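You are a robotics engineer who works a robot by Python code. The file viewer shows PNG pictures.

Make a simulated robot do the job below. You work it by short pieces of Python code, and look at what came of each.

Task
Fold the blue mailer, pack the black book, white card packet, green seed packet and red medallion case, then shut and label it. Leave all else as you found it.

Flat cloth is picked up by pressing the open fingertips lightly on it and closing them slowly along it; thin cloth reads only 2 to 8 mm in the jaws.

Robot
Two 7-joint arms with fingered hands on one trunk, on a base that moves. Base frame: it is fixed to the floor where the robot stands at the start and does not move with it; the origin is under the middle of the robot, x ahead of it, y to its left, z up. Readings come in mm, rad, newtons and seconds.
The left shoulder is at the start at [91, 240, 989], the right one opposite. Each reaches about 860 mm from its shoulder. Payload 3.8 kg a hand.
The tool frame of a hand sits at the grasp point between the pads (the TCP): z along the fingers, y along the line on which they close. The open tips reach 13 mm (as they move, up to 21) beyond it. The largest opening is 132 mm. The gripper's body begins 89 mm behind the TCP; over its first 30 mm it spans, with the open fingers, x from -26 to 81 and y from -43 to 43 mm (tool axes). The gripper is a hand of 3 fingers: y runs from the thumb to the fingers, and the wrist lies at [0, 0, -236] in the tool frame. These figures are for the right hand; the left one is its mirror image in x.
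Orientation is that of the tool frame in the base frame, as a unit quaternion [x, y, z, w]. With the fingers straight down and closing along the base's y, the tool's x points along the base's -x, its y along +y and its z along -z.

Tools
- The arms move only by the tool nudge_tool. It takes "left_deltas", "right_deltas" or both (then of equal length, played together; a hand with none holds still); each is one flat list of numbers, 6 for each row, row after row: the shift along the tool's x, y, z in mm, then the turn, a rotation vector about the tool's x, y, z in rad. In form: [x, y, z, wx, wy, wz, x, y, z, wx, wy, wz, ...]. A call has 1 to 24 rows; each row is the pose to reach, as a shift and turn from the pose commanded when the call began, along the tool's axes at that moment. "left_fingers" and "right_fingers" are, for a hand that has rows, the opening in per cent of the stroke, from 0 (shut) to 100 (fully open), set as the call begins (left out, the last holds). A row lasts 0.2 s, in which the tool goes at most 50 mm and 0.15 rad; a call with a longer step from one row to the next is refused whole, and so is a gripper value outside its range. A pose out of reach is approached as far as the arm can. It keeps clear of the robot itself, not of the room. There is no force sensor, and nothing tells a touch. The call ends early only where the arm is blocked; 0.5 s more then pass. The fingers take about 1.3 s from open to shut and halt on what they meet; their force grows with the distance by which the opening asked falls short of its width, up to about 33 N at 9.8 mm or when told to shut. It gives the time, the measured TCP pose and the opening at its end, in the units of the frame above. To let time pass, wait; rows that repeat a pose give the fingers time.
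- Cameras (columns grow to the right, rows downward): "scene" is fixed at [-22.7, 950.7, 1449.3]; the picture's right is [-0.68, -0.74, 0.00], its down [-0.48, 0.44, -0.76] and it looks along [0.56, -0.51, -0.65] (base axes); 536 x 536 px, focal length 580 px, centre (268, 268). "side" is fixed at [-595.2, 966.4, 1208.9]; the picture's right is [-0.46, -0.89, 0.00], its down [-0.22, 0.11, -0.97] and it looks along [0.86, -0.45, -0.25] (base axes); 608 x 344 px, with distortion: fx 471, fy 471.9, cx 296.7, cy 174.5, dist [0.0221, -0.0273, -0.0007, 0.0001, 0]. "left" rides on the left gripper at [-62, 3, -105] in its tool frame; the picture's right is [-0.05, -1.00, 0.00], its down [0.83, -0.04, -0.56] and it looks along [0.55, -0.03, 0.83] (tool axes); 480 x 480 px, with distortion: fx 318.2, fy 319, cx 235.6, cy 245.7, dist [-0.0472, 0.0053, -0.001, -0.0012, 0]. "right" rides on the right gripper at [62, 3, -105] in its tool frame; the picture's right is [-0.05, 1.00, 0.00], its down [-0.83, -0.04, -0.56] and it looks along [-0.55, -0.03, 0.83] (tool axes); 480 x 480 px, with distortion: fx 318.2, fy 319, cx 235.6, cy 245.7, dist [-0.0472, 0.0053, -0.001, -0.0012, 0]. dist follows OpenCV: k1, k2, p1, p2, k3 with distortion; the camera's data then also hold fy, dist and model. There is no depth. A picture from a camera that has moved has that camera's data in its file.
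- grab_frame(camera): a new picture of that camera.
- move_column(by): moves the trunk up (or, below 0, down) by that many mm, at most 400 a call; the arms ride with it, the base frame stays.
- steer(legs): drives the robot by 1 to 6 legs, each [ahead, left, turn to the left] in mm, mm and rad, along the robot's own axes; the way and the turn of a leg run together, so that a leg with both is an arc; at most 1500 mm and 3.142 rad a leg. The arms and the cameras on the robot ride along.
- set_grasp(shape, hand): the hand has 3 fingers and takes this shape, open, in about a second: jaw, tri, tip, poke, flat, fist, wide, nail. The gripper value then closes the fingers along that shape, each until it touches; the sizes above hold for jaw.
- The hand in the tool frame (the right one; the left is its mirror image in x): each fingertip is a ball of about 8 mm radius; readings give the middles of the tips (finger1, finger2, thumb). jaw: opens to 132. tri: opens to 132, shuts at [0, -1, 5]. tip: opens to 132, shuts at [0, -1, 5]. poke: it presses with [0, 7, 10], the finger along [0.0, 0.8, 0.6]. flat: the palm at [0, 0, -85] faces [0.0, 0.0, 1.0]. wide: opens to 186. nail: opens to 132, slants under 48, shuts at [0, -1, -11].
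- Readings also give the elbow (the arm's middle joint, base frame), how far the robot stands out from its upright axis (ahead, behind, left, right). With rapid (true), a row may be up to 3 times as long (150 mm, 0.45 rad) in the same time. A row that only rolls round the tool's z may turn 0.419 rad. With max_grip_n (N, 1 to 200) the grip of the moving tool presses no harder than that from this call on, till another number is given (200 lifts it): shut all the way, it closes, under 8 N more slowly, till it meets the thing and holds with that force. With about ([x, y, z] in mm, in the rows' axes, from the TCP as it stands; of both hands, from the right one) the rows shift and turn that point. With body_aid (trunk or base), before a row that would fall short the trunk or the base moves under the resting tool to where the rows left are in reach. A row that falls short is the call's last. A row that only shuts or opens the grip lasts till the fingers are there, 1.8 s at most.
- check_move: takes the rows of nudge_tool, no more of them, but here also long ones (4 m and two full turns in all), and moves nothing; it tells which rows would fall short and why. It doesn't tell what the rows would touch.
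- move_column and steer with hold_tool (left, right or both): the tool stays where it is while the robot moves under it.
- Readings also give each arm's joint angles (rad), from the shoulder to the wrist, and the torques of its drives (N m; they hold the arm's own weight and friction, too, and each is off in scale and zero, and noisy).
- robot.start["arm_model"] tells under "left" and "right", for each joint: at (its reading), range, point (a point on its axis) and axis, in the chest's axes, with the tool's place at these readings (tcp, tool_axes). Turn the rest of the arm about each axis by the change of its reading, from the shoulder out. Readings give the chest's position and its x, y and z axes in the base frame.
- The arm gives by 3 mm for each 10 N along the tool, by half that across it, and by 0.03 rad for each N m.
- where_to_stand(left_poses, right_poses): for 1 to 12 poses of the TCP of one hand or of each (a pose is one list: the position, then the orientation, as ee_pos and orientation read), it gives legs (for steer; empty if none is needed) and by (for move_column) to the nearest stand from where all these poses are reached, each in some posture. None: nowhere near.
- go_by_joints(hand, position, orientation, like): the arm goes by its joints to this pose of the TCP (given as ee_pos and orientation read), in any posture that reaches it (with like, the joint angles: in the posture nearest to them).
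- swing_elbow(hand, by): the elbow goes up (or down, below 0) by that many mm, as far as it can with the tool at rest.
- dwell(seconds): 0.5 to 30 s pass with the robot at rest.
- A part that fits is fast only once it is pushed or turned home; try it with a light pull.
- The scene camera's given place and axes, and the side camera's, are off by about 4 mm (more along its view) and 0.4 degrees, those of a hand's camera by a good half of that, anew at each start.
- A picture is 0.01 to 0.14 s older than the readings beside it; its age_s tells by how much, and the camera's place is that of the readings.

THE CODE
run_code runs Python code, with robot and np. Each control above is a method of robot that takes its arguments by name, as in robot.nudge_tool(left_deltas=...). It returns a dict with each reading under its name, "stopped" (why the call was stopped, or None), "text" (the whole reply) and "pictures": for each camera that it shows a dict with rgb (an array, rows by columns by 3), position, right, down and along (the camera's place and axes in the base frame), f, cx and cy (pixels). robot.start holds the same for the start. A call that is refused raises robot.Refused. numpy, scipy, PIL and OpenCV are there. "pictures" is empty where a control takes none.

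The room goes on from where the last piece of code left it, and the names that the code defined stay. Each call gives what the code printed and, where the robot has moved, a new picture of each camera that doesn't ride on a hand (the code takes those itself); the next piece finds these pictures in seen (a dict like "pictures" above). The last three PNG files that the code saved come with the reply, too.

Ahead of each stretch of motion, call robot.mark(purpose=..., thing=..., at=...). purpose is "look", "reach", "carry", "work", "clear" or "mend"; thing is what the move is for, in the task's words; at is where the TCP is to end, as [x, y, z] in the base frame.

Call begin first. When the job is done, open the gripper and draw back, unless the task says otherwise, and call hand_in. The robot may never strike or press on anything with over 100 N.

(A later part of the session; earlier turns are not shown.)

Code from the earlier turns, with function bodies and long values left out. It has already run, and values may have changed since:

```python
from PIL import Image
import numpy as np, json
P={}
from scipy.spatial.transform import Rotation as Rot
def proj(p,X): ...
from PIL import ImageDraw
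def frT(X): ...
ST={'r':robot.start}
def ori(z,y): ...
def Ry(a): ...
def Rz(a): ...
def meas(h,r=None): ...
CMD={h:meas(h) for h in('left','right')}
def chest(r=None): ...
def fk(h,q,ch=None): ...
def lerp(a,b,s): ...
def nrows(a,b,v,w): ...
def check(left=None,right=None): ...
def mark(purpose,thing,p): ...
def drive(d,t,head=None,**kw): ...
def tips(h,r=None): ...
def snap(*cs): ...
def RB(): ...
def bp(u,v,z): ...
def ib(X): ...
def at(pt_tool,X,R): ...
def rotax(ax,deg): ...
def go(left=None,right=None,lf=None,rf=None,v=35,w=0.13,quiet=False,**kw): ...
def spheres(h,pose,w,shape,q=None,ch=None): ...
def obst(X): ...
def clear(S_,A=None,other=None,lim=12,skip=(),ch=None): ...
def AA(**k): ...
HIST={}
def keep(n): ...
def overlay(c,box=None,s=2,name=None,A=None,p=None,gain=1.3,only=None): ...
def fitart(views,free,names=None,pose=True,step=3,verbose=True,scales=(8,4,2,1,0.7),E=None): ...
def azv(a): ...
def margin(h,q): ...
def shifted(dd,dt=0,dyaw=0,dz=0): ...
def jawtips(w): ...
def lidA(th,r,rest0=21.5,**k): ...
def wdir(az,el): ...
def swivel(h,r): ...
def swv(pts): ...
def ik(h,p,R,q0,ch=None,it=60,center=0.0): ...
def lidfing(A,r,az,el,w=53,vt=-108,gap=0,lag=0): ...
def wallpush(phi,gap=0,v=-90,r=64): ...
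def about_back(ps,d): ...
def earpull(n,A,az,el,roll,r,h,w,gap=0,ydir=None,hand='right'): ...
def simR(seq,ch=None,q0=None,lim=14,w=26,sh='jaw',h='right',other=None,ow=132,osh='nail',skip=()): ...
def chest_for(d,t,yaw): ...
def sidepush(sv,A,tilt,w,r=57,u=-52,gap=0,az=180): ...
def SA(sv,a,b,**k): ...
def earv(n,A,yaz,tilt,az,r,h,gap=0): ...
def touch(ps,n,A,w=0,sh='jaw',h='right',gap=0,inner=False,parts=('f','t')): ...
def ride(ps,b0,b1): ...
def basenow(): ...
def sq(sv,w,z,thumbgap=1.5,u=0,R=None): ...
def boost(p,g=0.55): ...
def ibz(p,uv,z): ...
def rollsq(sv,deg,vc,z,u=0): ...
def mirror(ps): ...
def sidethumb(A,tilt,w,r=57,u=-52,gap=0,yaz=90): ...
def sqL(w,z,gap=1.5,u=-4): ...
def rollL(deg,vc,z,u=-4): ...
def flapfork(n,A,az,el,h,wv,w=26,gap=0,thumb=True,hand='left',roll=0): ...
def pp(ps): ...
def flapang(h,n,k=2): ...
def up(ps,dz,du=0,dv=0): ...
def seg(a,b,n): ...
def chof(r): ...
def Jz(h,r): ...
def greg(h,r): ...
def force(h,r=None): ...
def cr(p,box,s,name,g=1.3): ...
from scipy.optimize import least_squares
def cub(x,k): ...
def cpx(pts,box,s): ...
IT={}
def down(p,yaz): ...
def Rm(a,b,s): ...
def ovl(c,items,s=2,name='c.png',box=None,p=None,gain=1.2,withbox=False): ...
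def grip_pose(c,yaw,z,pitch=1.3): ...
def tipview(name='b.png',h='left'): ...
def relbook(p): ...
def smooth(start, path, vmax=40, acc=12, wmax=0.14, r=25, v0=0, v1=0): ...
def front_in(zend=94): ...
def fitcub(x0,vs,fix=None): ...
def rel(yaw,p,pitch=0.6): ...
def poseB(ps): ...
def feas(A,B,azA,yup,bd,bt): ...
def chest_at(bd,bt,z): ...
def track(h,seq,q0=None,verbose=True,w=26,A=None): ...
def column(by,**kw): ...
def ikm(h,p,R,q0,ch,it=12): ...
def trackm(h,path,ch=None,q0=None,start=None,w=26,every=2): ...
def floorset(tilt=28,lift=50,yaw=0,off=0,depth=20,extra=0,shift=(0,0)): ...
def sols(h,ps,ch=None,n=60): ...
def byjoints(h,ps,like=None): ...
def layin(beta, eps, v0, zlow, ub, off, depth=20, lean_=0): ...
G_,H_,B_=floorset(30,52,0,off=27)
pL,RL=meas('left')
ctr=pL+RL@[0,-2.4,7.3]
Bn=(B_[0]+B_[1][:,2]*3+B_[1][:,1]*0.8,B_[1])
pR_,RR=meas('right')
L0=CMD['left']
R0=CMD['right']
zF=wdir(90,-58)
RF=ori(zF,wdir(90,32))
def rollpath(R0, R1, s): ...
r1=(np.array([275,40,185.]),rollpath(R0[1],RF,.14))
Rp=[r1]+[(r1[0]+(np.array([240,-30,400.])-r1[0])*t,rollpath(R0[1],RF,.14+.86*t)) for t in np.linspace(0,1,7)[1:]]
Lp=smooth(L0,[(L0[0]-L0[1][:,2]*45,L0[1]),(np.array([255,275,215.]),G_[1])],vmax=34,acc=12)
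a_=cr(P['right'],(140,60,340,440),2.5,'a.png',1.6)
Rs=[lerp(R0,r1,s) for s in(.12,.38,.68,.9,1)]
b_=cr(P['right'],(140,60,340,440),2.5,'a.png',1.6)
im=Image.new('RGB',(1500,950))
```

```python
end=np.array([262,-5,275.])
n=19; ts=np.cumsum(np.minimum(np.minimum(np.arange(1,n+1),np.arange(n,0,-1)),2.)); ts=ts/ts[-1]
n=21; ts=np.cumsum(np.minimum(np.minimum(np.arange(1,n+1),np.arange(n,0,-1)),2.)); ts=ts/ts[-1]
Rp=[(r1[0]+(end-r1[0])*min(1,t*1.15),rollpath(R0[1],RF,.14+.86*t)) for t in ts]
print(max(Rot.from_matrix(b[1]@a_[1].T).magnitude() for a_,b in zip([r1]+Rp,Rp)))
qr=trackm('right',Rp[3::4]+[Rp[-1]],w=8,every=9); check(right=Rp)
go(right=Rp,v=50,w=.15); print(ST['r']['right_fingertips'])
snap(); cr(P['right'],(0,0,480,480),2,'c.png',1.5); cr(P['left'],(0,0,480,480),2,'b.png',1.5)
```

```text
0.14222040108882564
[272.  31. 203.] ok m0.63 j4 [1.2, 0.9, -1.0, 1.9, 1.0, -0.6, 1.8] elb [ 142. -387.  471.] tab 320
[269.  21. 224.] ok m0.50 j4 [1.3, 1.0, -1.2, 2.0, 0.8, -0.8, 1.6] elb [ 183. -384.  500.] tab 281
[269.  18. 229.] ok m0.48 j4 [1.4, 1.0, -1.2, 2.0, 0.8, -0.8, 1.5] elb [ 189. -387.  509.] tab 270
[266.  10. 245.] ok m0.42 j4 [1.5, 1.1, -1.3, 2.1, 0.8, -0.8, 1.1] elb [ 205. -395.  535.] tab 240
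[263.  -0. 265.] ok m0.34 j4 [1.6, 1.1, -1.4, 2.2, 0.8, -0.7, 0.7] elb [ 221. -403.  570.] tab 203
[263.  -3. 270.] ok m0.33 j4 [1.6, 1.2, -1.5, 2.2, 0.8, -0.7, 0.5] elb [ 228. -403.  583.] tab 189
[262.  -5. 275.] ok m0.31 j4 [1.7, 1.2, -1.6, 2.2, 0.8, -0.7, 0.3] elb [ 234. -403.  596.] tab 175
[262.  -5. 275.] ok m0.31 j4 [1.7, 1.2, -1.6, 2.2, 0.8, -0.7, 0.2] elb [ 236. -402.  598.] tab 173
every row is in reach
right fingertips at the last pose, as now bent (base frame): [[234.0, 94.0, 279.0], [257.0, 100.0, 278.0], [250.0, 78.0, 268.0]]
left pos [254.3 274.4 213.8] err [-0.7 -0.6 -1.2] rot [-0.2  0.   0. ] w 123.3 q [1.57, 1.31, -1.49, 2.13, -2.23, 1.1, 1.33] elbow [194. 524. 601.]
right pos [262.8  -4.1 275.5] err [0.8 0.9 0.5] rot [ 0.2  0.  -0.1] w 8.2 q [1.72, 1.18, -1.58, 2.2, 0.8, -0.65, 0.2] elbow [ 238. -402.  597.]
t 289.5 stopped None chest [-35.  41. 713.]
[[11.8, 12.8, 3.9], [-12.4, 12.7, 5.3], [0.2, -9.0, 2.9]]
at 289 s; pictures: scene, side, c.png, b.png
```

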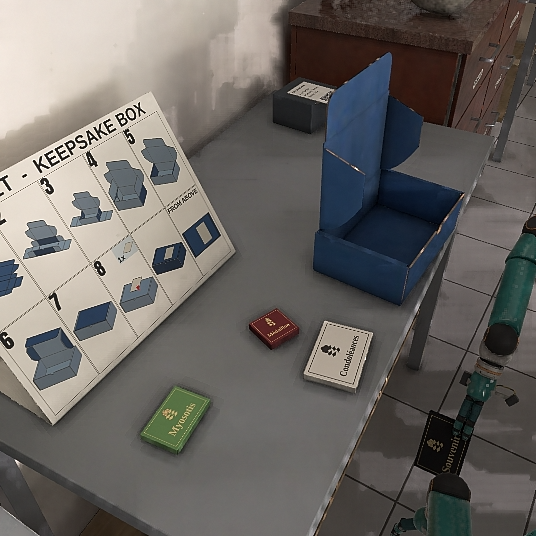

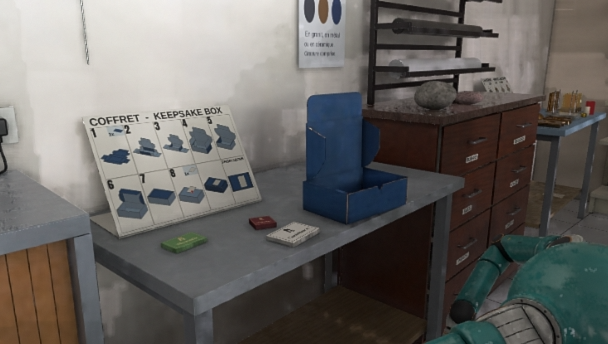

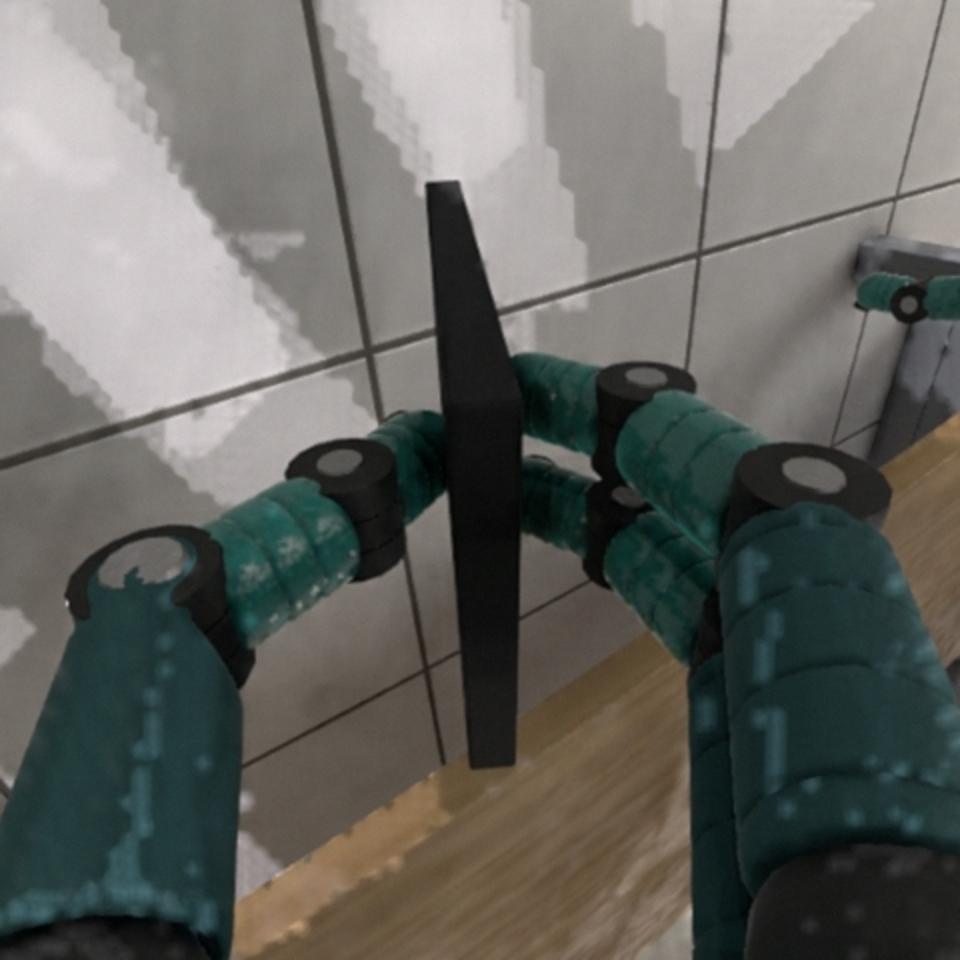

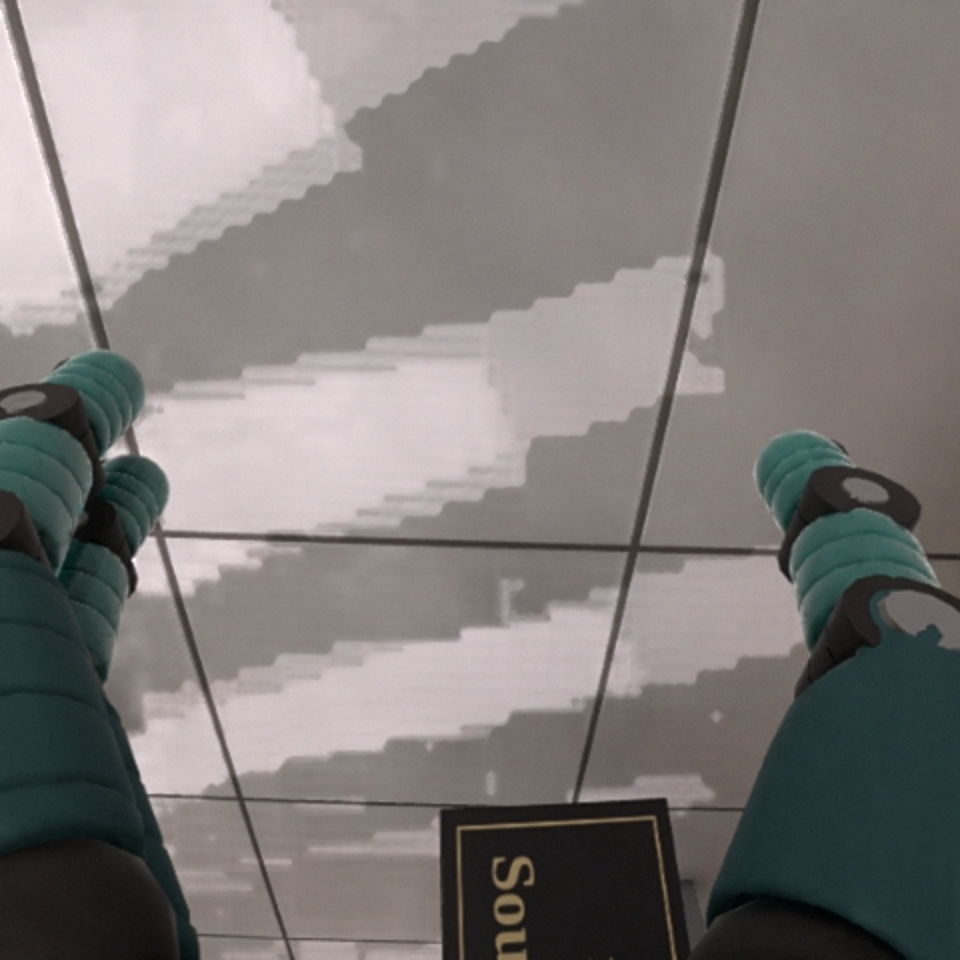

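```python
def bookpts(x):
    # x: centre(3), rotvec(3) in the tool frame; book axes: x width, y thickness, z length
    R=Rot.from_rotvec(x[3:6]).as_matrix()
    return lambda k: (np.array(k,float)*[52,5.75,74.5])@R.T+x[:3]
def fitheld(p,r,obs,x0=None,extra=None):
    pR_,RR=meas('right',r)
    def f(x):
        o=[(proj(p,frT(bookpts(x)(list(obs))@RR.T+pR_))-(np.array(list(obs.values()))/2-.5)).ravel()]
        if extra: o.append(.5*(proj(extra[0],frT(bookpts(x)(list(extra[1]))@RR.T+pR_))-(np.array(list(extra[1].values()))/2-.5)).ravel())
        return np.concatenate(o)
    s_=least_squares(f,[-27,0,55,0,0,0] if x0 is None else x0); x=s_.x; R=Rot.from_rotvec(x[3:]).as_matrix()
    T_=(np.array(r['right_fingertips'])-x[:3])@R
    print('c',x[:3].round(1),'rot',np.degrees(x[3:]).round(1),'res',np.abs(s_.fun).max().round(2),'tips: to side edge',(52-T_[:,0]).round(1),'depth',(T_[:,2]+74.5).round(1)); return x
c2=lambda x,y,o:((x-o)/2.5*2+280,y/2.5*2+120)
fitheld(HIST['pinch0'][0]['right'],HIST['pinch0'][3],{(1,-1,1):c2(713,100,500),(1,1,1):c2(755,99,500),(1,-1,-1):c2(694,345,500),(1,1,-1):c2(788,345,500),(-1,-1,-1):c2(738,834,500),(-1,1,-1):c2(797,832,500)})
XB=fitheld(P['right'],ST['r'],{(1,-1,1):(426,183),(1,1,1):(459,181),(1,-1,-1):(442,402),(1,1,-1):(521,400),(-1,-1,-1):(470,768),(-1,1,-1):(515,766)})
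XB=fitheld(P['right'],ST['r'],{(1,-1,1):(426,183),(1,1,1):(459,181),(1,-1,-1):(442,402),(1,1,-1):(521,400),(-1,-1,-1):(470,768),(-1,1,-1):(515,766)},extra=(P['left'],{(1,-1,1):(441,811),(-1,-1,1):(666,798)}))
```

```text
c [-28.9   0.3  56.3] rot [ 0.7  1.3 -0.1] res 1.01 tips: to side edge [10.3 34.3 21.6] depth [23.7 23.8 21.9]
c [-28.2  -1.1  60.7] rot [4.1 4.2 0.5] res 0.84 tips: to side edge [ 7.8 32.1 19.6] depth [20.  19.6 19.7]
c [-28.1  -1.1  60.7] rot [4.1 4.2 0.5] res 1.28 tips: to side edge [ 7.8 32.1 19.6] depth [20.  19.6 19.6]
at 289 s; pictures: none, as the robot has not moved
```

```python
def attitude(eps,az=90,bank=0):
    z=azv(az)*np.cos(np.radians(eps))-np.array([0,0,np.sin(np.radians(eps))]); return ori(z,[0,0,1])@Rz(bank)
RC=attitude(30,88,-8); print('gravity in tool',(RC.T@[0,0,-1]).round(2))
def chestz(bd,bt,z): 
    return np.array([bd+np.interp(z,[712,795,1006],[131,106,50]),bt-1,z]),Ry(np.interp(z,[712,795,1006],[47.7,44.7,32.2]))
def trackc(h,seq,q0=None,w=8,start=None,verbose=True):
    q=np.array(ST['r'][h+'_joint angles']) if q0 is None else q0; pv=start or (meas(h),chest())
    for ps,ch in seq:
        n=max(nrows(pv[0],ps,30,.12),int(abs(ch[0]-pv[1][0]).max()/30)); mt=1e9; mm=9; me=0
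        for k in range(n):
            p_=lerp(pv[0],ps,(k+1)/n); c_=lerp(pv[1],ch,(k+1)/n); q,e,er=ikm(h,*p_,q,c_); S_=spheres(h,p_,w,'jaw',q,c_); o=obst(S_[0]); mt=min(mt,(o['table']-S_[1]).min(),(o['cab']-S_[1]).min()); mm=min(mm,margin(h,q)[0]); me=max(me,e)
        if verbose: print(ps[0].round(),'E%.0f'%me,'minmargin %.2f j%d'%(mm,margin(h,q)[1]),q.round(1).tolist(),'elb',fk(h,q,ch)[2][3].round(),'min clear %.0f'%mt)
        pv=(ps,ch)
    return q
c2=chest(); c1=chestz(-168,41,1006); c0=chestz(-60,110,1006); rd=np.array([108,69,0.])
Rc=(np.array([268,10,280.]),RC); Rc2=(np.array([272,0,975.]),RC)
qr=trackc('right',[(Rc,c2),(up(Rc,150),chestz(-168,41,860)),(up(Rc,295),c1),((np.array([272,0,780.]),RC),c1),(Rc2,c1),((Rc2[0]+rd,RC),c0)])
Lc=meas('left'); Lc2=(np.array([255,330,900.]),Lc[1])
ql=trackc('left',[(up(Lc,150),chestz(-168,41,860)),(up(Lc,295),c1),((np.array([255,320,720.]),Lc[1]),c1),(Lc2,c1),((Lc2[0]+rd,Lc[1]),c0)],w=123)
```

```text
gravity in tool [ 0.12 -0.86  0.5 ]
[268.  10. 280.] E0 minmargin 0.34 j4 [1.7, 1.2, -1.8, 2.0, 0.8, 0.2, -0.1] elb [ 230. -410.  603.] min clear 173
[268.  10. 430.] E0 minmargin 0.57 j3 [1.8, 1.1, -2.0, 1.8, 0.8, 0.3, 0.0] elb [ 215. -387.  772.] min clear 124
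[268.  10. 575.] E0 minmargin 0.53 j3 [1.7, 1.0, -2.0, 1.7, 0.7, 0.4, 0.2] elb [ 195. -364.  930.] min clear 104
[272.   0. 780.] E0 minmargin 0.34 j3 [2.3, 1.3, -2.2, 2.1, 0.5, 0.3, 0.7] elb [ 160. -406. 1093.] min clear 87
[272.   0. 975.] E0 minmargin 0.09 j1 [2.9, 1.5, -2.2, 2.1, -0.1, 0.5, 1.7] elb [  84. -428. 1176.] min clear 108
[380.  69. 975.] E0 minmargin 0.09 j1 [2.9, 1.5, -2.2, 2.1, -0.1, 0.5, 1.7] elb [ 192. -359. 1176.] min clear 148
[254. 274. 364.] E0 minmargin 0.40 j4 [1.5, 1.2, -1.5, 2.0, -2.1, 1.1, 1.2] elb [168. 512. 759.] min clear 158
[254. 274. 509.] E0 minmargin 0.53 j4 [1.5, 1.2, -1.5, 1.9, -2.0, 1.0, 1.1] elb [146. 498. 911.] min clear 94
[255. 320. 720.] E0 minmargin 0.32 j4 [1.8, 1.6, -1.4, 2.2, -1.6, 1.3, 1.0] elb [  90.  554. 1040.] min clear 67
[255. 330. 900.] E0 minmargin 0.30 j6 [2.2, 1.7, -1.3, 2.1, -1.2, 1.7, 0.9] elb [  64.  555. 1099.] min clear 64
[363. 399. 900.] E0 minmargin 0.34 j6 [2.2, 1.7, -1.3, 2.1, -1.2, 1.7, 0.9] elb [ 172.  624. 1099.] min clear 86
at 289 s; pictures: none, as the robot has not moved
```

```python
def swing(h,q,dz,ch=None):
    ch=ch or chest(); p,R,pts,ax=fk(h,q,ch); zt=pts[3][2]+dz; q=q.copy()
    for i in range(400):
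        P_,R_,pts,ax=fk(h,q,ch); J=np.r_[np.cross(ax,P_-pts).T/300,ax.T]; nv=np.linalg.svd(J)[2][-1]
        g=(fk(h,q+nv*1e-3,ch)[2][3][2]-pts[3][2])/1e-3; e=zt-pts[3][2]
        if abs(e)<1: break
        q=ikm(h,p,R,q+nv*np.clip(e/g,-.04,.04),ch,it=3)[0]
    return q
for dz in(-110,-170):
  for eps in(32,):
    RC=attitude(eps,88,-8); Rc=(np.array([268,10,280.]),RC); Rc2=(np.array([272,0,975.]),RC)
    q0=swing('right',np.array(ST['r']['right_joint angles']),dz); print('swing',dz,q0.round(2),fk('right',q0)[2][3].round())
    qr=trackc('right',[(Rc,c2),(up(Rc,150),chestz(-168,41,860)),(up(Rc,295),c1),((np.array([272,0,780.]),RC),c1),(Rc2,c1),((Rc2[0]+rd,RC),c0)],q0=q0)
```

```text
swing -110 [ 1.13  1.   -0.84  2.18  0.91 -1.05 -0.24] [ 139. -407.  488.]
[268.  10. 280.] E0 minmargin 0.35 j4 [1.0, 1.1, -0.9, 2.0, 1.6, -0.5, -1.2] elb [ 114. -433.  501.] min clear 282
[268.  10. 430.] E0 minmargin 0.55 j4 [1.0, 1.0, -0.9, 1.9, 1.7, -0.6, -1.3] elb [  92. -419.  648.] min clear 198
[268.  10. 575.] E0 minmargin 0.69 j4 [1.0, 0.9, -0.9, 1.7, 1.8, -0.6, -1.4] elb [  71. -402.  793.] min clear 101
[272.   0. 780.] E0 minmargin 0.39 j4 [1.2, 1.2, -0.8, 2.1, 1.9, -0.7, -0.8] elb [ 103. -452.  905.] min clear 87
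[272.   0. 975.] E0 minmargin 0.34 j4 [1.6, 1.3, -0.5, 2.1, 2.1, -1.0, -0.5] elb [ 135. -445.  987.] min clear 110
[380.  69. 975.] E0 minmargin 0.38 j4 [1.6, 1.3, -0.5, 2.1, 2.1, -1.0, -0.5] elb [ 243. -376.  987.] min clear 150
swing -170 [ 0.91  0.76 -0.53  2.17  0.86 -1.31 -0.47] [  79. -370.  429.]
[268.  10. 280.] E0 minmargin 0.36 j4 [0.8, 0.8, -0.4, 2.0, 1.4, -0.9, -1.2] elb [  36. -386.  430.] min clear 282
[268.  10. 430.] E0 minmargin 0.57 j4 [0.8, 0.7, -0.4, 1.8, 1.5, -0.9, -1.2] elb [  27. -375.  580.] min clear 198
[268.  10. 575.] E0 minmargin 0.70 j4 [0.8, 0.7, -0.5, 1.7, 1.5, -1.0, -1.3] elb [  19. -363.  732.] min clear 101
[272.   0. 780.] E0 minmargin 0.41 j4 [0.9, 0.9, -0.3, 2.1, 1.6, -1.1, -0.8] elb [  76. -407.  801.] min clear 87
[272.   0. 975.] E0 minmargin 0.35 j4 [1.4, 1.0, -0.2, 2.1, 1.8, -1.3, -0.4] elb [ 160. -399.  903.] min clear 110
[380.  69. 975.] E0 minmargin 0.39 j4 [1.4, 1.0, -0.2, 2.1, 1.8, -1.3, -0.4] elb [ 268. -330.  903.] min clear 110
at 289 s; pictures: none, as the robot has not moved
```

```python
r=robot.swing_elbow(hand='right',by=-110); ST['r']=r; print(r['stopped'])
go(right=[lerp(CMD['right'],Rc,s) for s in(.08,.24,.42,.6,.78,.93,1)],v=50,w=.15)
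def heldview(name='c.png'):
    snap('right'); p=P['right']; pR_,RR=meas('right'); im=cr(p,(150,60,330,420),3,name,1.6); d=ImageDraw.Draw(im)
    for sy in(-1,1):
        X=bookpts(XB)([(1,sy,1),(1,sy,-1),(-1,sy,-1)])@RR.T+pR_; uv=(proj(p,frT(X))+.5-[150,60])*3; d.line([tuple(u) for u in uv],fill=(255,0,255))
    im.save(name)
heldview('b.png')
if ST['r']['right_grip_width']>4:
    r=column(294)
    heldview('c.png')
```

```text
None
left pos [254.3 274.4 213.6] err [-0.7 -0.6 -1.4] rot [-0.2  0.   0. ] w 123.3 q [1.57, 1.31, -1.49, 2.13, -2.23, 1.1, 1.33] elbow [194. 524. 601.]
right pos [268.1   8.7 281. ] err [ 0.1 -1.3  1. ] rot [0.1 0.1 0.1] w 7.9 q [1.02, 1.07, -0.84, 1.98, 1.6, -0.52, -1.16] elbow [ 112. -430.  497.]
t 293.4 stopped None chest [-35.  41. 712.]
left pos [255.1 274.1 506.2] err [0. 0. 0.] rot [0. 0. 0.] w 123.3 q [1.06, 1.07, -0.98, 1.89, -2.17, 1.33, 0.96] elbow [ 93. 509. 826.]
right pos [267.9   9.6 574.3] err [0. 0. 0.] rot [0. 0. 0.] w 7.9 q [0.8, 0.78, -0.6, 1.74, 1.6, -0.86, -1.27] elbow [  40. -384.  744.]
t 297.6 stopped None chest [-112.   41.  999.]
[-297.0, 184.0] [505.0, 290.0, 538.0, 504.0] 32.7
at 298 s; pictures: scene, side, b.png, c.png
```

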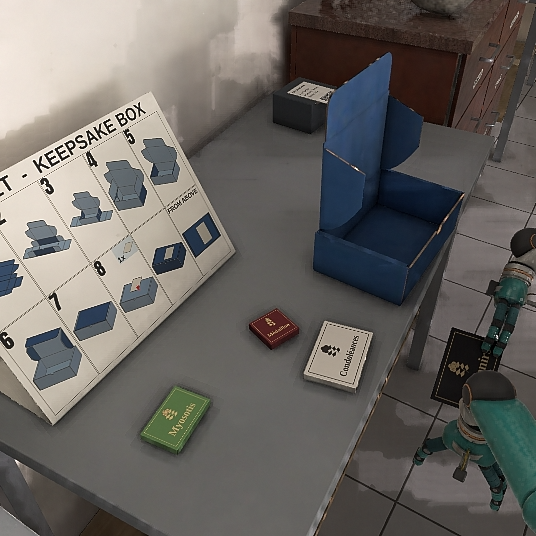

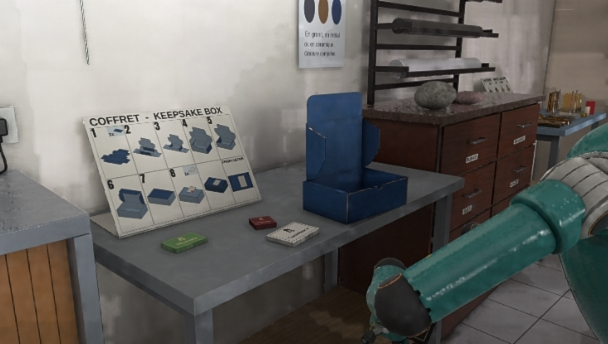

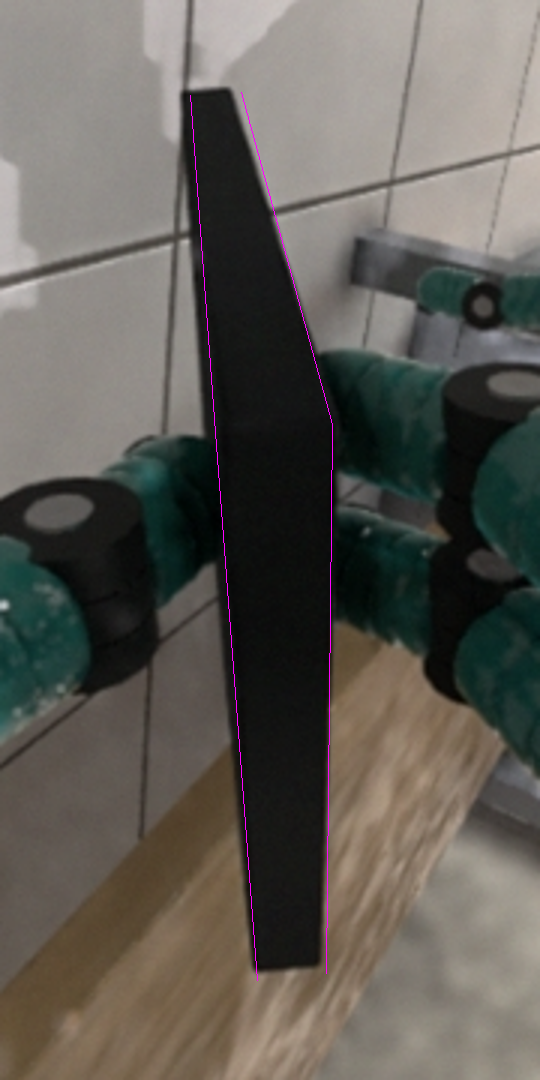

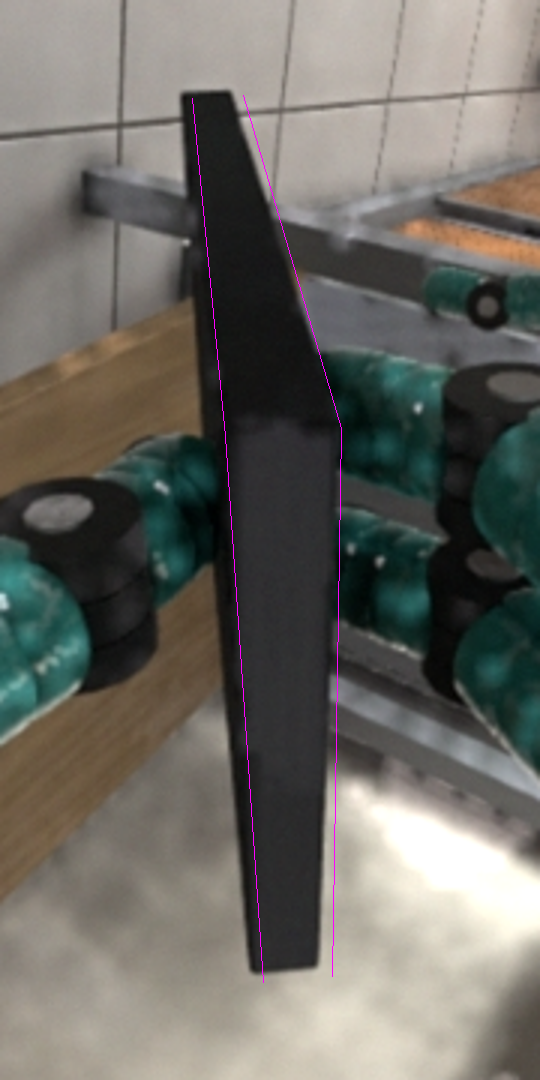

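```python
c1=chest(); bn=basenow(); tgt=(-58,160); rd=np.array([tgt[0]-bn[0],tgt[1]-bn[1],0]); c0=shifted(*rd[:2])
Rc2=(np.array([274,-40,1000.]),RC); Lc=CMD['left']; Lc2=(np.array([258,300,900.]),Lc[1])
qr=trackc('right',[((np.array([272,-15,780.]),RC),c1),(Rc2,c1),((Rc2[0]+rd,RC),c0)])
ql=trackc('left',[((np.array([258,300,720.]),Lc[1]),c1),(Lc2,c1),((Lc2[0]+rd,Lc[1]),c0)],w=123)
Rs=smooth(CMD['right'],[Rc2],vmax=24,acc=6); Ls=[lerp(Lc,Lc2,(r_[0][2]-CMD['right'][0][2])/(Rc2[0][2]-CMD['right'][0][2])) for r_ in Rs]
print(len(Rs)); check(left=Ls,right=Rs)
def bookcloud(ps): return bookpts(XB)([(a,b,c) for a in(-1,0,1) for b in(-1,1) for c in np.linspace(-1,1,6)])@ps[1].T+ps[0]
X=bookcloud((Rc2[0]+rd,RC)); print(X.min(0).round(),X.max(0).round(),clear((X,np.zeros(len(X)),['book']*len(X)),AA(),None,50))
```

```text
[272. -15. 780.] E0 minmargin 0.38 j4 [1.0, 1.1, -0.4, 2.1, 1.7, -1.0, -0.8] elb [  79. -437.  831.] min clear 87
[ 274.  -40. 1000.] E0 minmargin 0.34 j4 [1.4, 1.2, -0.2, 2.1, 2.1, -1.3, -0.5] elb [ 142. -437.  938.] min clear 109
[ 385.   78. 1000.] E0 minmargin 0.43 j4 [1.4, 1.2, -0.2, 2.1, 2.1, -1.3, -0.5] elb [ 252. -319.  938.] min clear 144
[258. 300. 720.] E0 minmargin 0.31 j4 [1.3, 1.4, -0.8, 2.2, -1.7, 1.6, 1.0] elb [100. 552. 954.] min clear 64
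[258. 300. 900.] E0 minmargin 0.20 j6 [1.9, 1.5, -0.8, 2.1, -1.2, 1.8, 1.0] elb [ 107.  544. 1057.] min clear 61
[369. 418. 900.] E0 minmargin 0.20 j6 [1.9, 1.5, -0.8, 2.1, -1.2, 1.8, 1.0] elb [ 217.  662. 1057.] min clear 86
21
every row is in reach
left fingertips at the last pose, as now bent (base frame): [[70.0, 364.0, 897.0], [76.0, 340.0, 897.0], [208.0, 389.0, 897.0]]
right fingertips at the last pose, as now bent (base frame): [[256.0, 58.0, 1007.0], [278.0, 67.0, 1009.0], [273.0, 51.0, 990.0]]
[360.  62. 918.] [ 469.  199. 1023.] ['book-front 44', 'book-spineL 47', 'book-innerL 48']
at 298 s; pictures: scene, side
```

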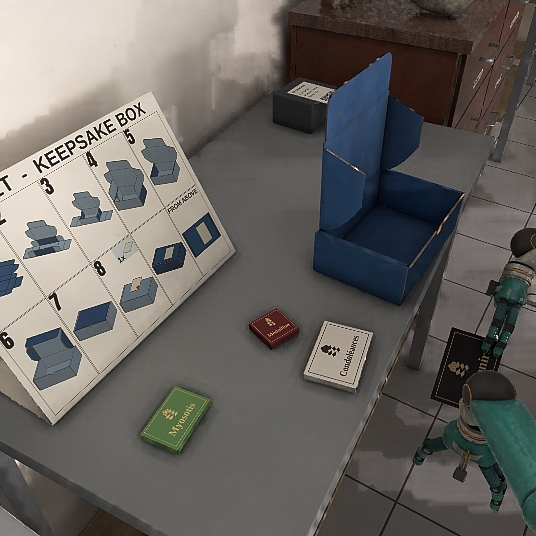

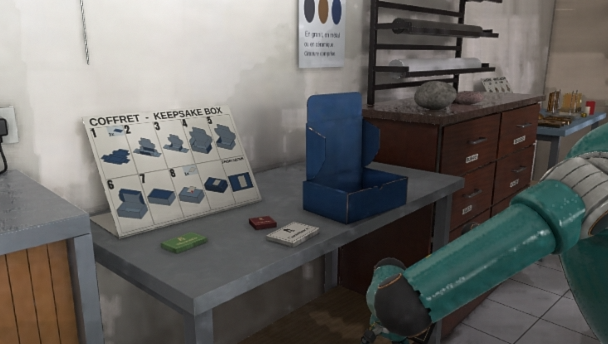

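```python
go(left=Ls,right=Rs,v=50,w=.15)
heldview('b.png')
```

```text
left pos [256.8 302.1 900.7] err [-1.2  2.1  0.7] rot [-0.1 -0.1  0. ] w 123.3 q [1.8, 1.52, -0.74, 2.13, -1.24, 1.85, 1.04] elbow [ 109.  543. 1046.]
right pos [ 272.2  -39.9 1000.7] err [-1.8  0.1  0.7] rot [ 0.2 -0.  -0. ] w 8.0 q [1.4, 1.23, -0.17, 2.09, 2.07, -1.26, -0.48] elbow [ 139. -442.  941.]
t 302.5 stopped None chest [-112.   41.  998.]
at 302 s; pictures: scene, side, b.png
```

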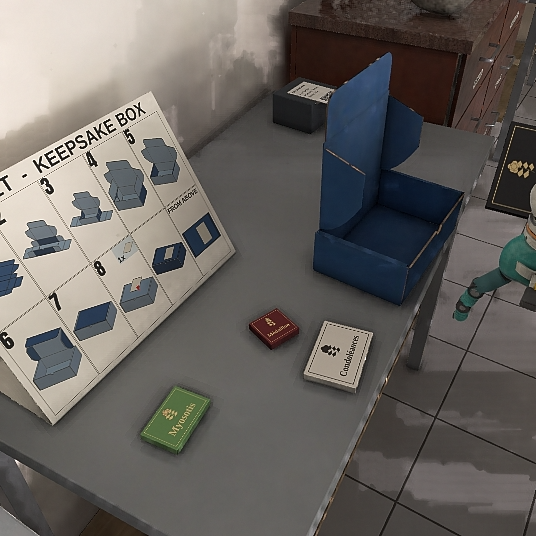

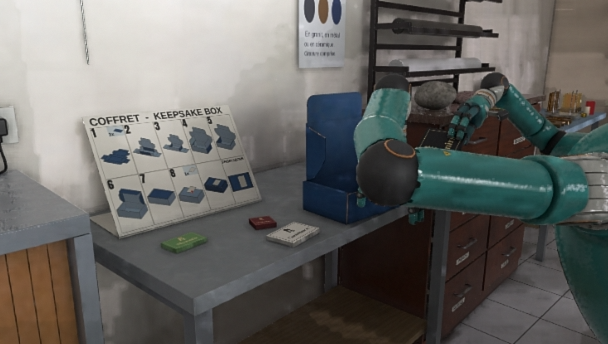

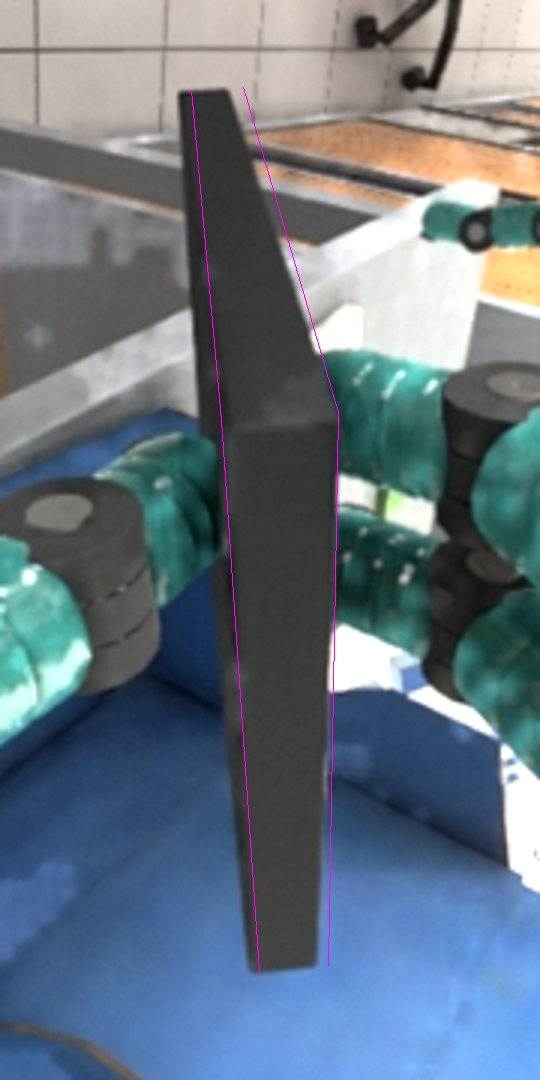

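```python
r=drive(*tgt)
snap(); fitart([P['scene'],P['side'],P['left']],['back','lid'],pose=True,scales=(3,2,1,.7))
heldview('b.png'); overlay('right',None,2,'c.png'); ovl('left',[IT[k] for k in('white','green','red')],name='a.png',withbox=True)
```

```text
robot at [-54.4 158.3   0. ] -0.1 [508.0, 290.0, 572.0, 561.0]
left pos [366.8 419.6 901.6] err [0. 0. 0.] rot [0. 0. 0.] w 123.3 q [1.8, 1.52, -0.74, 2.12, -1.24, 1.85, 1.04] elbow [ 218.  663. 1044.]
right pos [ 382.5   79.7 1000.4] err [0. 0. 0.] rot [0. 0. 0.] w 8.0 q [1.41, 1.22, -0.17, 2.09, 2.07, -1.26, -0.48] elbow [ 252. -321.  941.]
t 304.5 stopped None chest [ -2. 160. 997.]
box [491.   87.3] -5.77 {'back': 91.1, 'lid': -2.5} med 0.75
at 304 s; pictures: scene, side, b.png, c.png, a.png
```

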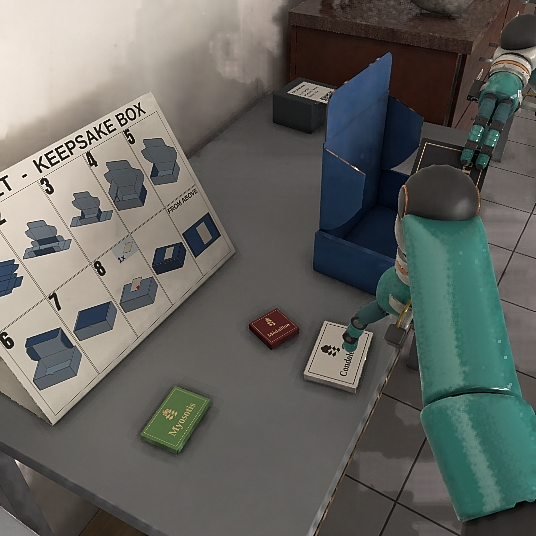

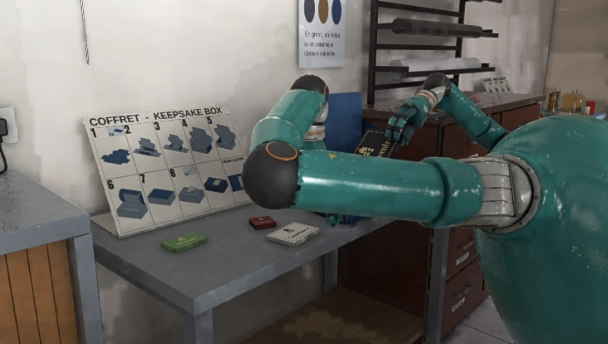

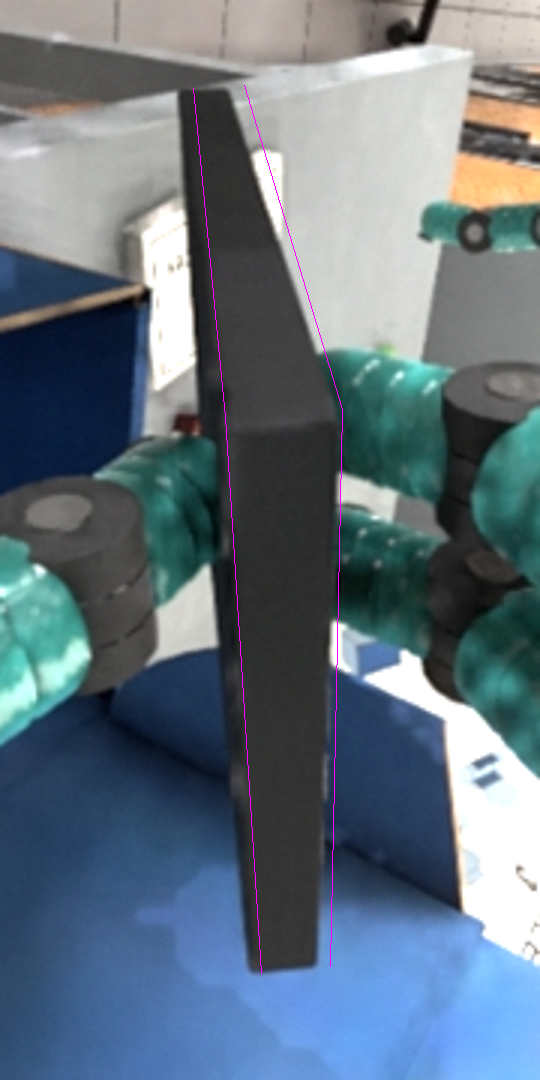

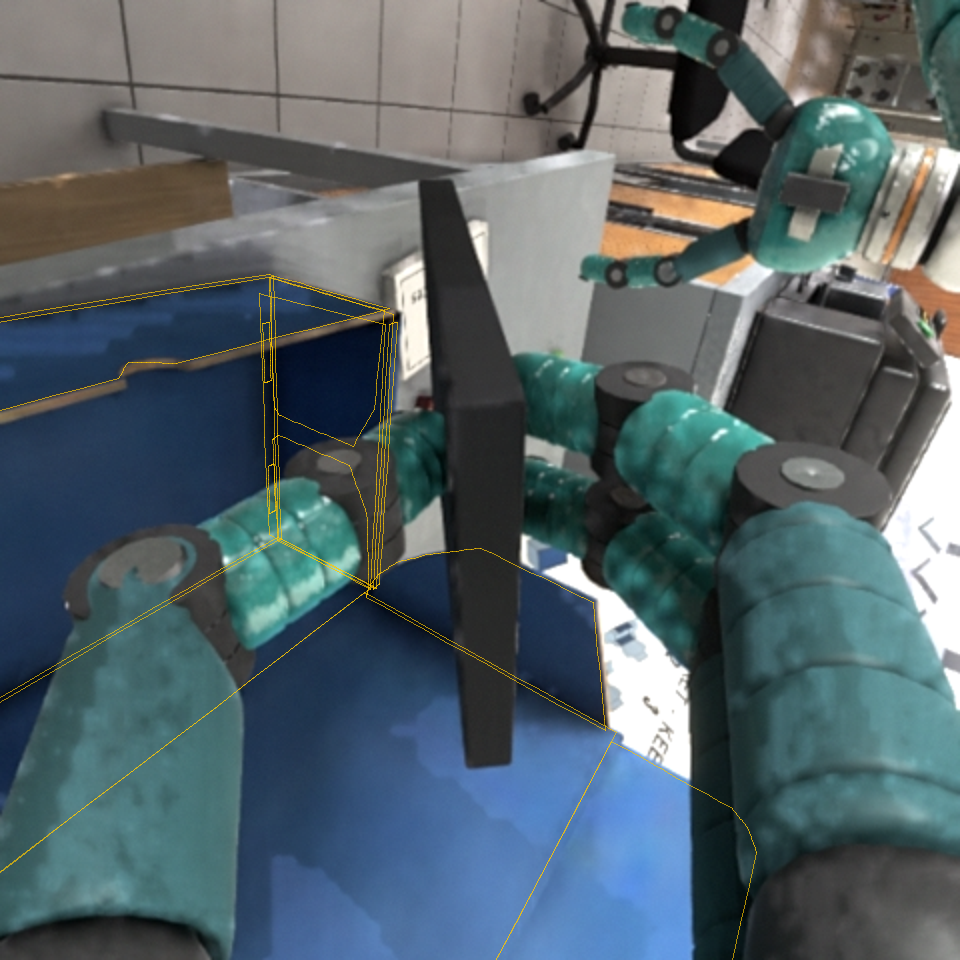

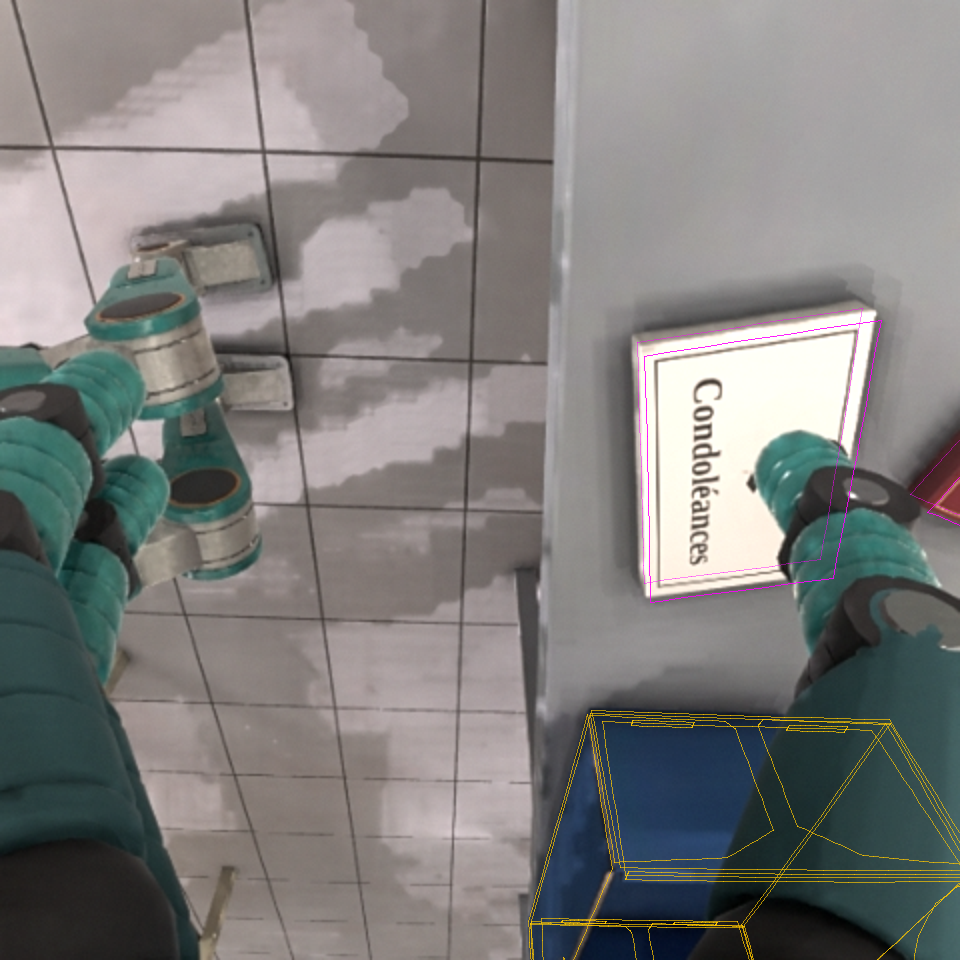

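```python
XB=fitheld(P['right'],ST['r'],{(1,-1,1):(419,181),(1,1,1):(453,180),(1,-1,-1):(448,407),(1,1,-1):(525,403),(-1,-1,-1):(467,768),(-1,1,-1):(511,765)})
Rh=Rot.from_rotvec(XB[3:]).as_matrix()
def bookR(beta): b=np.radians(beta); return RB()@np.array([[-1,0,0],[0,np.sin(b),np.cos(b)],[0,np.cos(b),-np.sin(b)]])
def heldpose(beta,v0,zlow,ub):
    Rb=bookR(beta); c=bp(ub,v0,zlow)-Rb@[0,-5.75,74.5]; R=Rb@Rh.T; return (c-R@XB[:3],R)
V0,UB=92,1
path=[heldpose(42,100,108,-55),heldpose(50,88,98,-8),heldpose(57,90,55,UB),heldpose(62,V0,2.0,UB)]
A0=AA(); q=np.array(ST['r']['right_joint angles']); pv=CMD['right']
for p in path:
    for s in(.5,1):
        ps=lerp(pv,p,s); q,e,er=ikm('right',*ps,q,chest(),it=30); S_=spheres('right',ps,8,'jaw',q); X=bookcloud(ps)
        print(ib(ps[0]).round(),'m%.2f j%d'%margin('right',q),q.round(1).tolist(),clear(S_,A0,spheres('left',meas('left'),123,'jaw'),25,('table',)),clear((X,np.zeros(len(X)),['book']*len(X)),A0,None,18,('table',)))
    pv=p
Rt=path[-1][1]; th0=ib(path[-1][0]+Rt@[0,-9,3]); print('thumb',th0.round(1))
def thumbpose(v,z,deps,w): return at(jawtips(w)[2],bp(th0[0],v,z),rotax(RB()@[1.,0,0],-deps)@Rt)
low=[thumbpose(th0[1]-12,th0[2]-9,1,40),thumbpose(-8,76,5,40),thumbpose(-30,44,10,40),thumbpose(-52,20,15,40),thumbpose(-70,16,19,40),thumbpose(-68,60,19,40),thumbpose(-55,110,16,40)]
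for ps in low:
    q,e,er=ikm('right',*ps,q,chest(),it=30); S_=spheres('right',ps,40,'jaw',q)
    print(ib(ps[0]).round(),'eps %.0f'%np.degrees(np.arcsin(-ps[1][2,2])),'m%.2f j%d'%margin('right',q),q.round(1).tolist(),clear(S_,A0,None,25,('table',)))
```

```text
c [-29.2  -3.9  61.4] rot [5.2 4.6 1.4] res 0.44 tips: to side edge [ 6.1 30.  17.9] depth [19.3 16.9 19.5]
[-98.  -8. 200.] m0.40 j4 [1.5, 1.3, -0.3, 2.1, 2.0, -1.2, -0.3] [] []
[-89.   3. 200.] m0.39 j4 [1.6, 1.3, -0.4, 2.1, 1.9, -1.2, -0.2] [] []
[-66.   4. 201.] m0.50 j4 [1.7, 1.2, -0.4, 2.0, 1.9, -1.3, -0.2] [] ['book-flapL 14']
[-42.   5. 202.] m0.61 j4 [1.8, 1.2, -0.5, 1.9, 1.9, -1.4, -0.3] [] ['book-flapL 14']
[-38.  12. 186.] m0.62 j4 [1.8, 1.2, -0.6, 1.9, 1.9, -1.4, -0.3] [] ['book-flapL 16']
[-33.  20. 169.] m0.61 j6 [1.9, 1.1, -0.7, 1.9, 1.8, -1.4, -0.2] [] ['book-innerL 16']
[-33.  26. 145.] m0.61 j6 [1.9, 1.1, -0.7, 1.9, 1.8, -1.4, -0.2] [] ['book-innerL 13']
[-33.  32. 121.] m0.61 j6 [1.9, 1.1, -0.8, 1.9, 1.7, -1.4, -0.2] [] ['book-base 0', 'book-bearL 17', 'book-fearL 17', 'book-innerL 11', 'book-slotbL 13', 'book-slotfL 13']
thumb [-32.6  26.4 113.9]
[-34.  37. 124.] eps 57 m0.60 j6 [1.9, 1.1, -0.8, 1.9, 1.7, -1.4, -0.2] []
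[-34.  16.  93.] eps 61 m0.59 j6 [1.8, 1.1, -0.8, 1.9, 1.7, -1.4, -0.2] []
[-34.  -5.  59.] eps 66 m0.57 j4 [1.8, 1.1, -0.9, 1.9, 1.7, -1.4, -0.2] ['f2-front 22']
[-34. -26.  33.] eps 71 m0.55 j6 [1.8, 1.1, -0.9, 2.0, 1.6, -1.5, -0.3] ['t2-base 9', 'f1-front 18', 't0-fearR 17', 't0-sideR 20', 't0-spineR 17', 't0-innerR 13']
[-34. -43.  27.] eps 75 m0.51 j6 [1.8, 1.2, -1.0, 2.0, 1.6, -1.5, -0.3] ['t2-base 5', 'f1-front 18', 't0-fearR 2', 't0-sideR 4', 't0-spineR 3', 't0-innerR -2']
[-34. -41.  71.] eps 75 m0.45 j6 [1.9, 1.2, -1.0, 1.9, 1.7, -1.6, -0.3] ['f2-front 24', 't1-fearR 20', 't0-sideR 17', 't1-spineR 13', 't1-innerR 13']
[-34. -28. 122.] eps 72 m0.42 j6 [2.0, 1.2, -0.9, 1.9, 1.8, -1.6, -0.3] []
at 304 s; pictures: none, as the robot has not moved
```

```python
V0=96
path=[heldpose(42,100,108,-55),heldpose(49,86,98,-6),heldpose(56,88,55,UB),heldpose(60,V0-3,16,UB),heldpose(60,V0,2.0,UB)]
rows=smooth(CMD['right'],path,vmax=20,acc=5,r=16,wmax=.1); print(len(rows))
mark('carry','black book',path[-1][0])
go(right=rows,v=50,w=.15)
snap(); fitart([P['scene'],P['side'],P['left']],['back','lid'],pose=True,scales=(3,2,1,.7))
overlay('right',None,2,'c.png'); overlay('scene',(270,20,536,310),3.5,'a.png'); print(ib(tips('right')).round(1))
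```

```text
13
left pos [366.9 419.6 901.8] err [ 0.1 -0.   0.2] rot [ 0.1  0.1 -0. ] w 123.3 q [1.8, 1.52, -0.74, 2.12, -1.24, 1.85, 1.04] elbow [ 222.  663. 1045.]
right pos [462.7 122.8 919.1] err [ 1.4  0.2 -0.1] rot [-0.1 -0.2  0.2] w 8.0 q [1.76, 1.04, -0.64, 1.91, 1.67, -1.44, -0.22] elbow [ 316. -247.  973.]
t 307.8 stopped None chest [ -2. 160. 997.]
box [491.  87.] -5.8 {'back': 91.3, 'lid': -2.8} med 0.72
[[-43.7  45.7 122.3]
 [-19.8  44.4 124.3]
 [-31.7  25.8 110.6]]
at 308 s; pictures: scene, side, c.png, a.png
```

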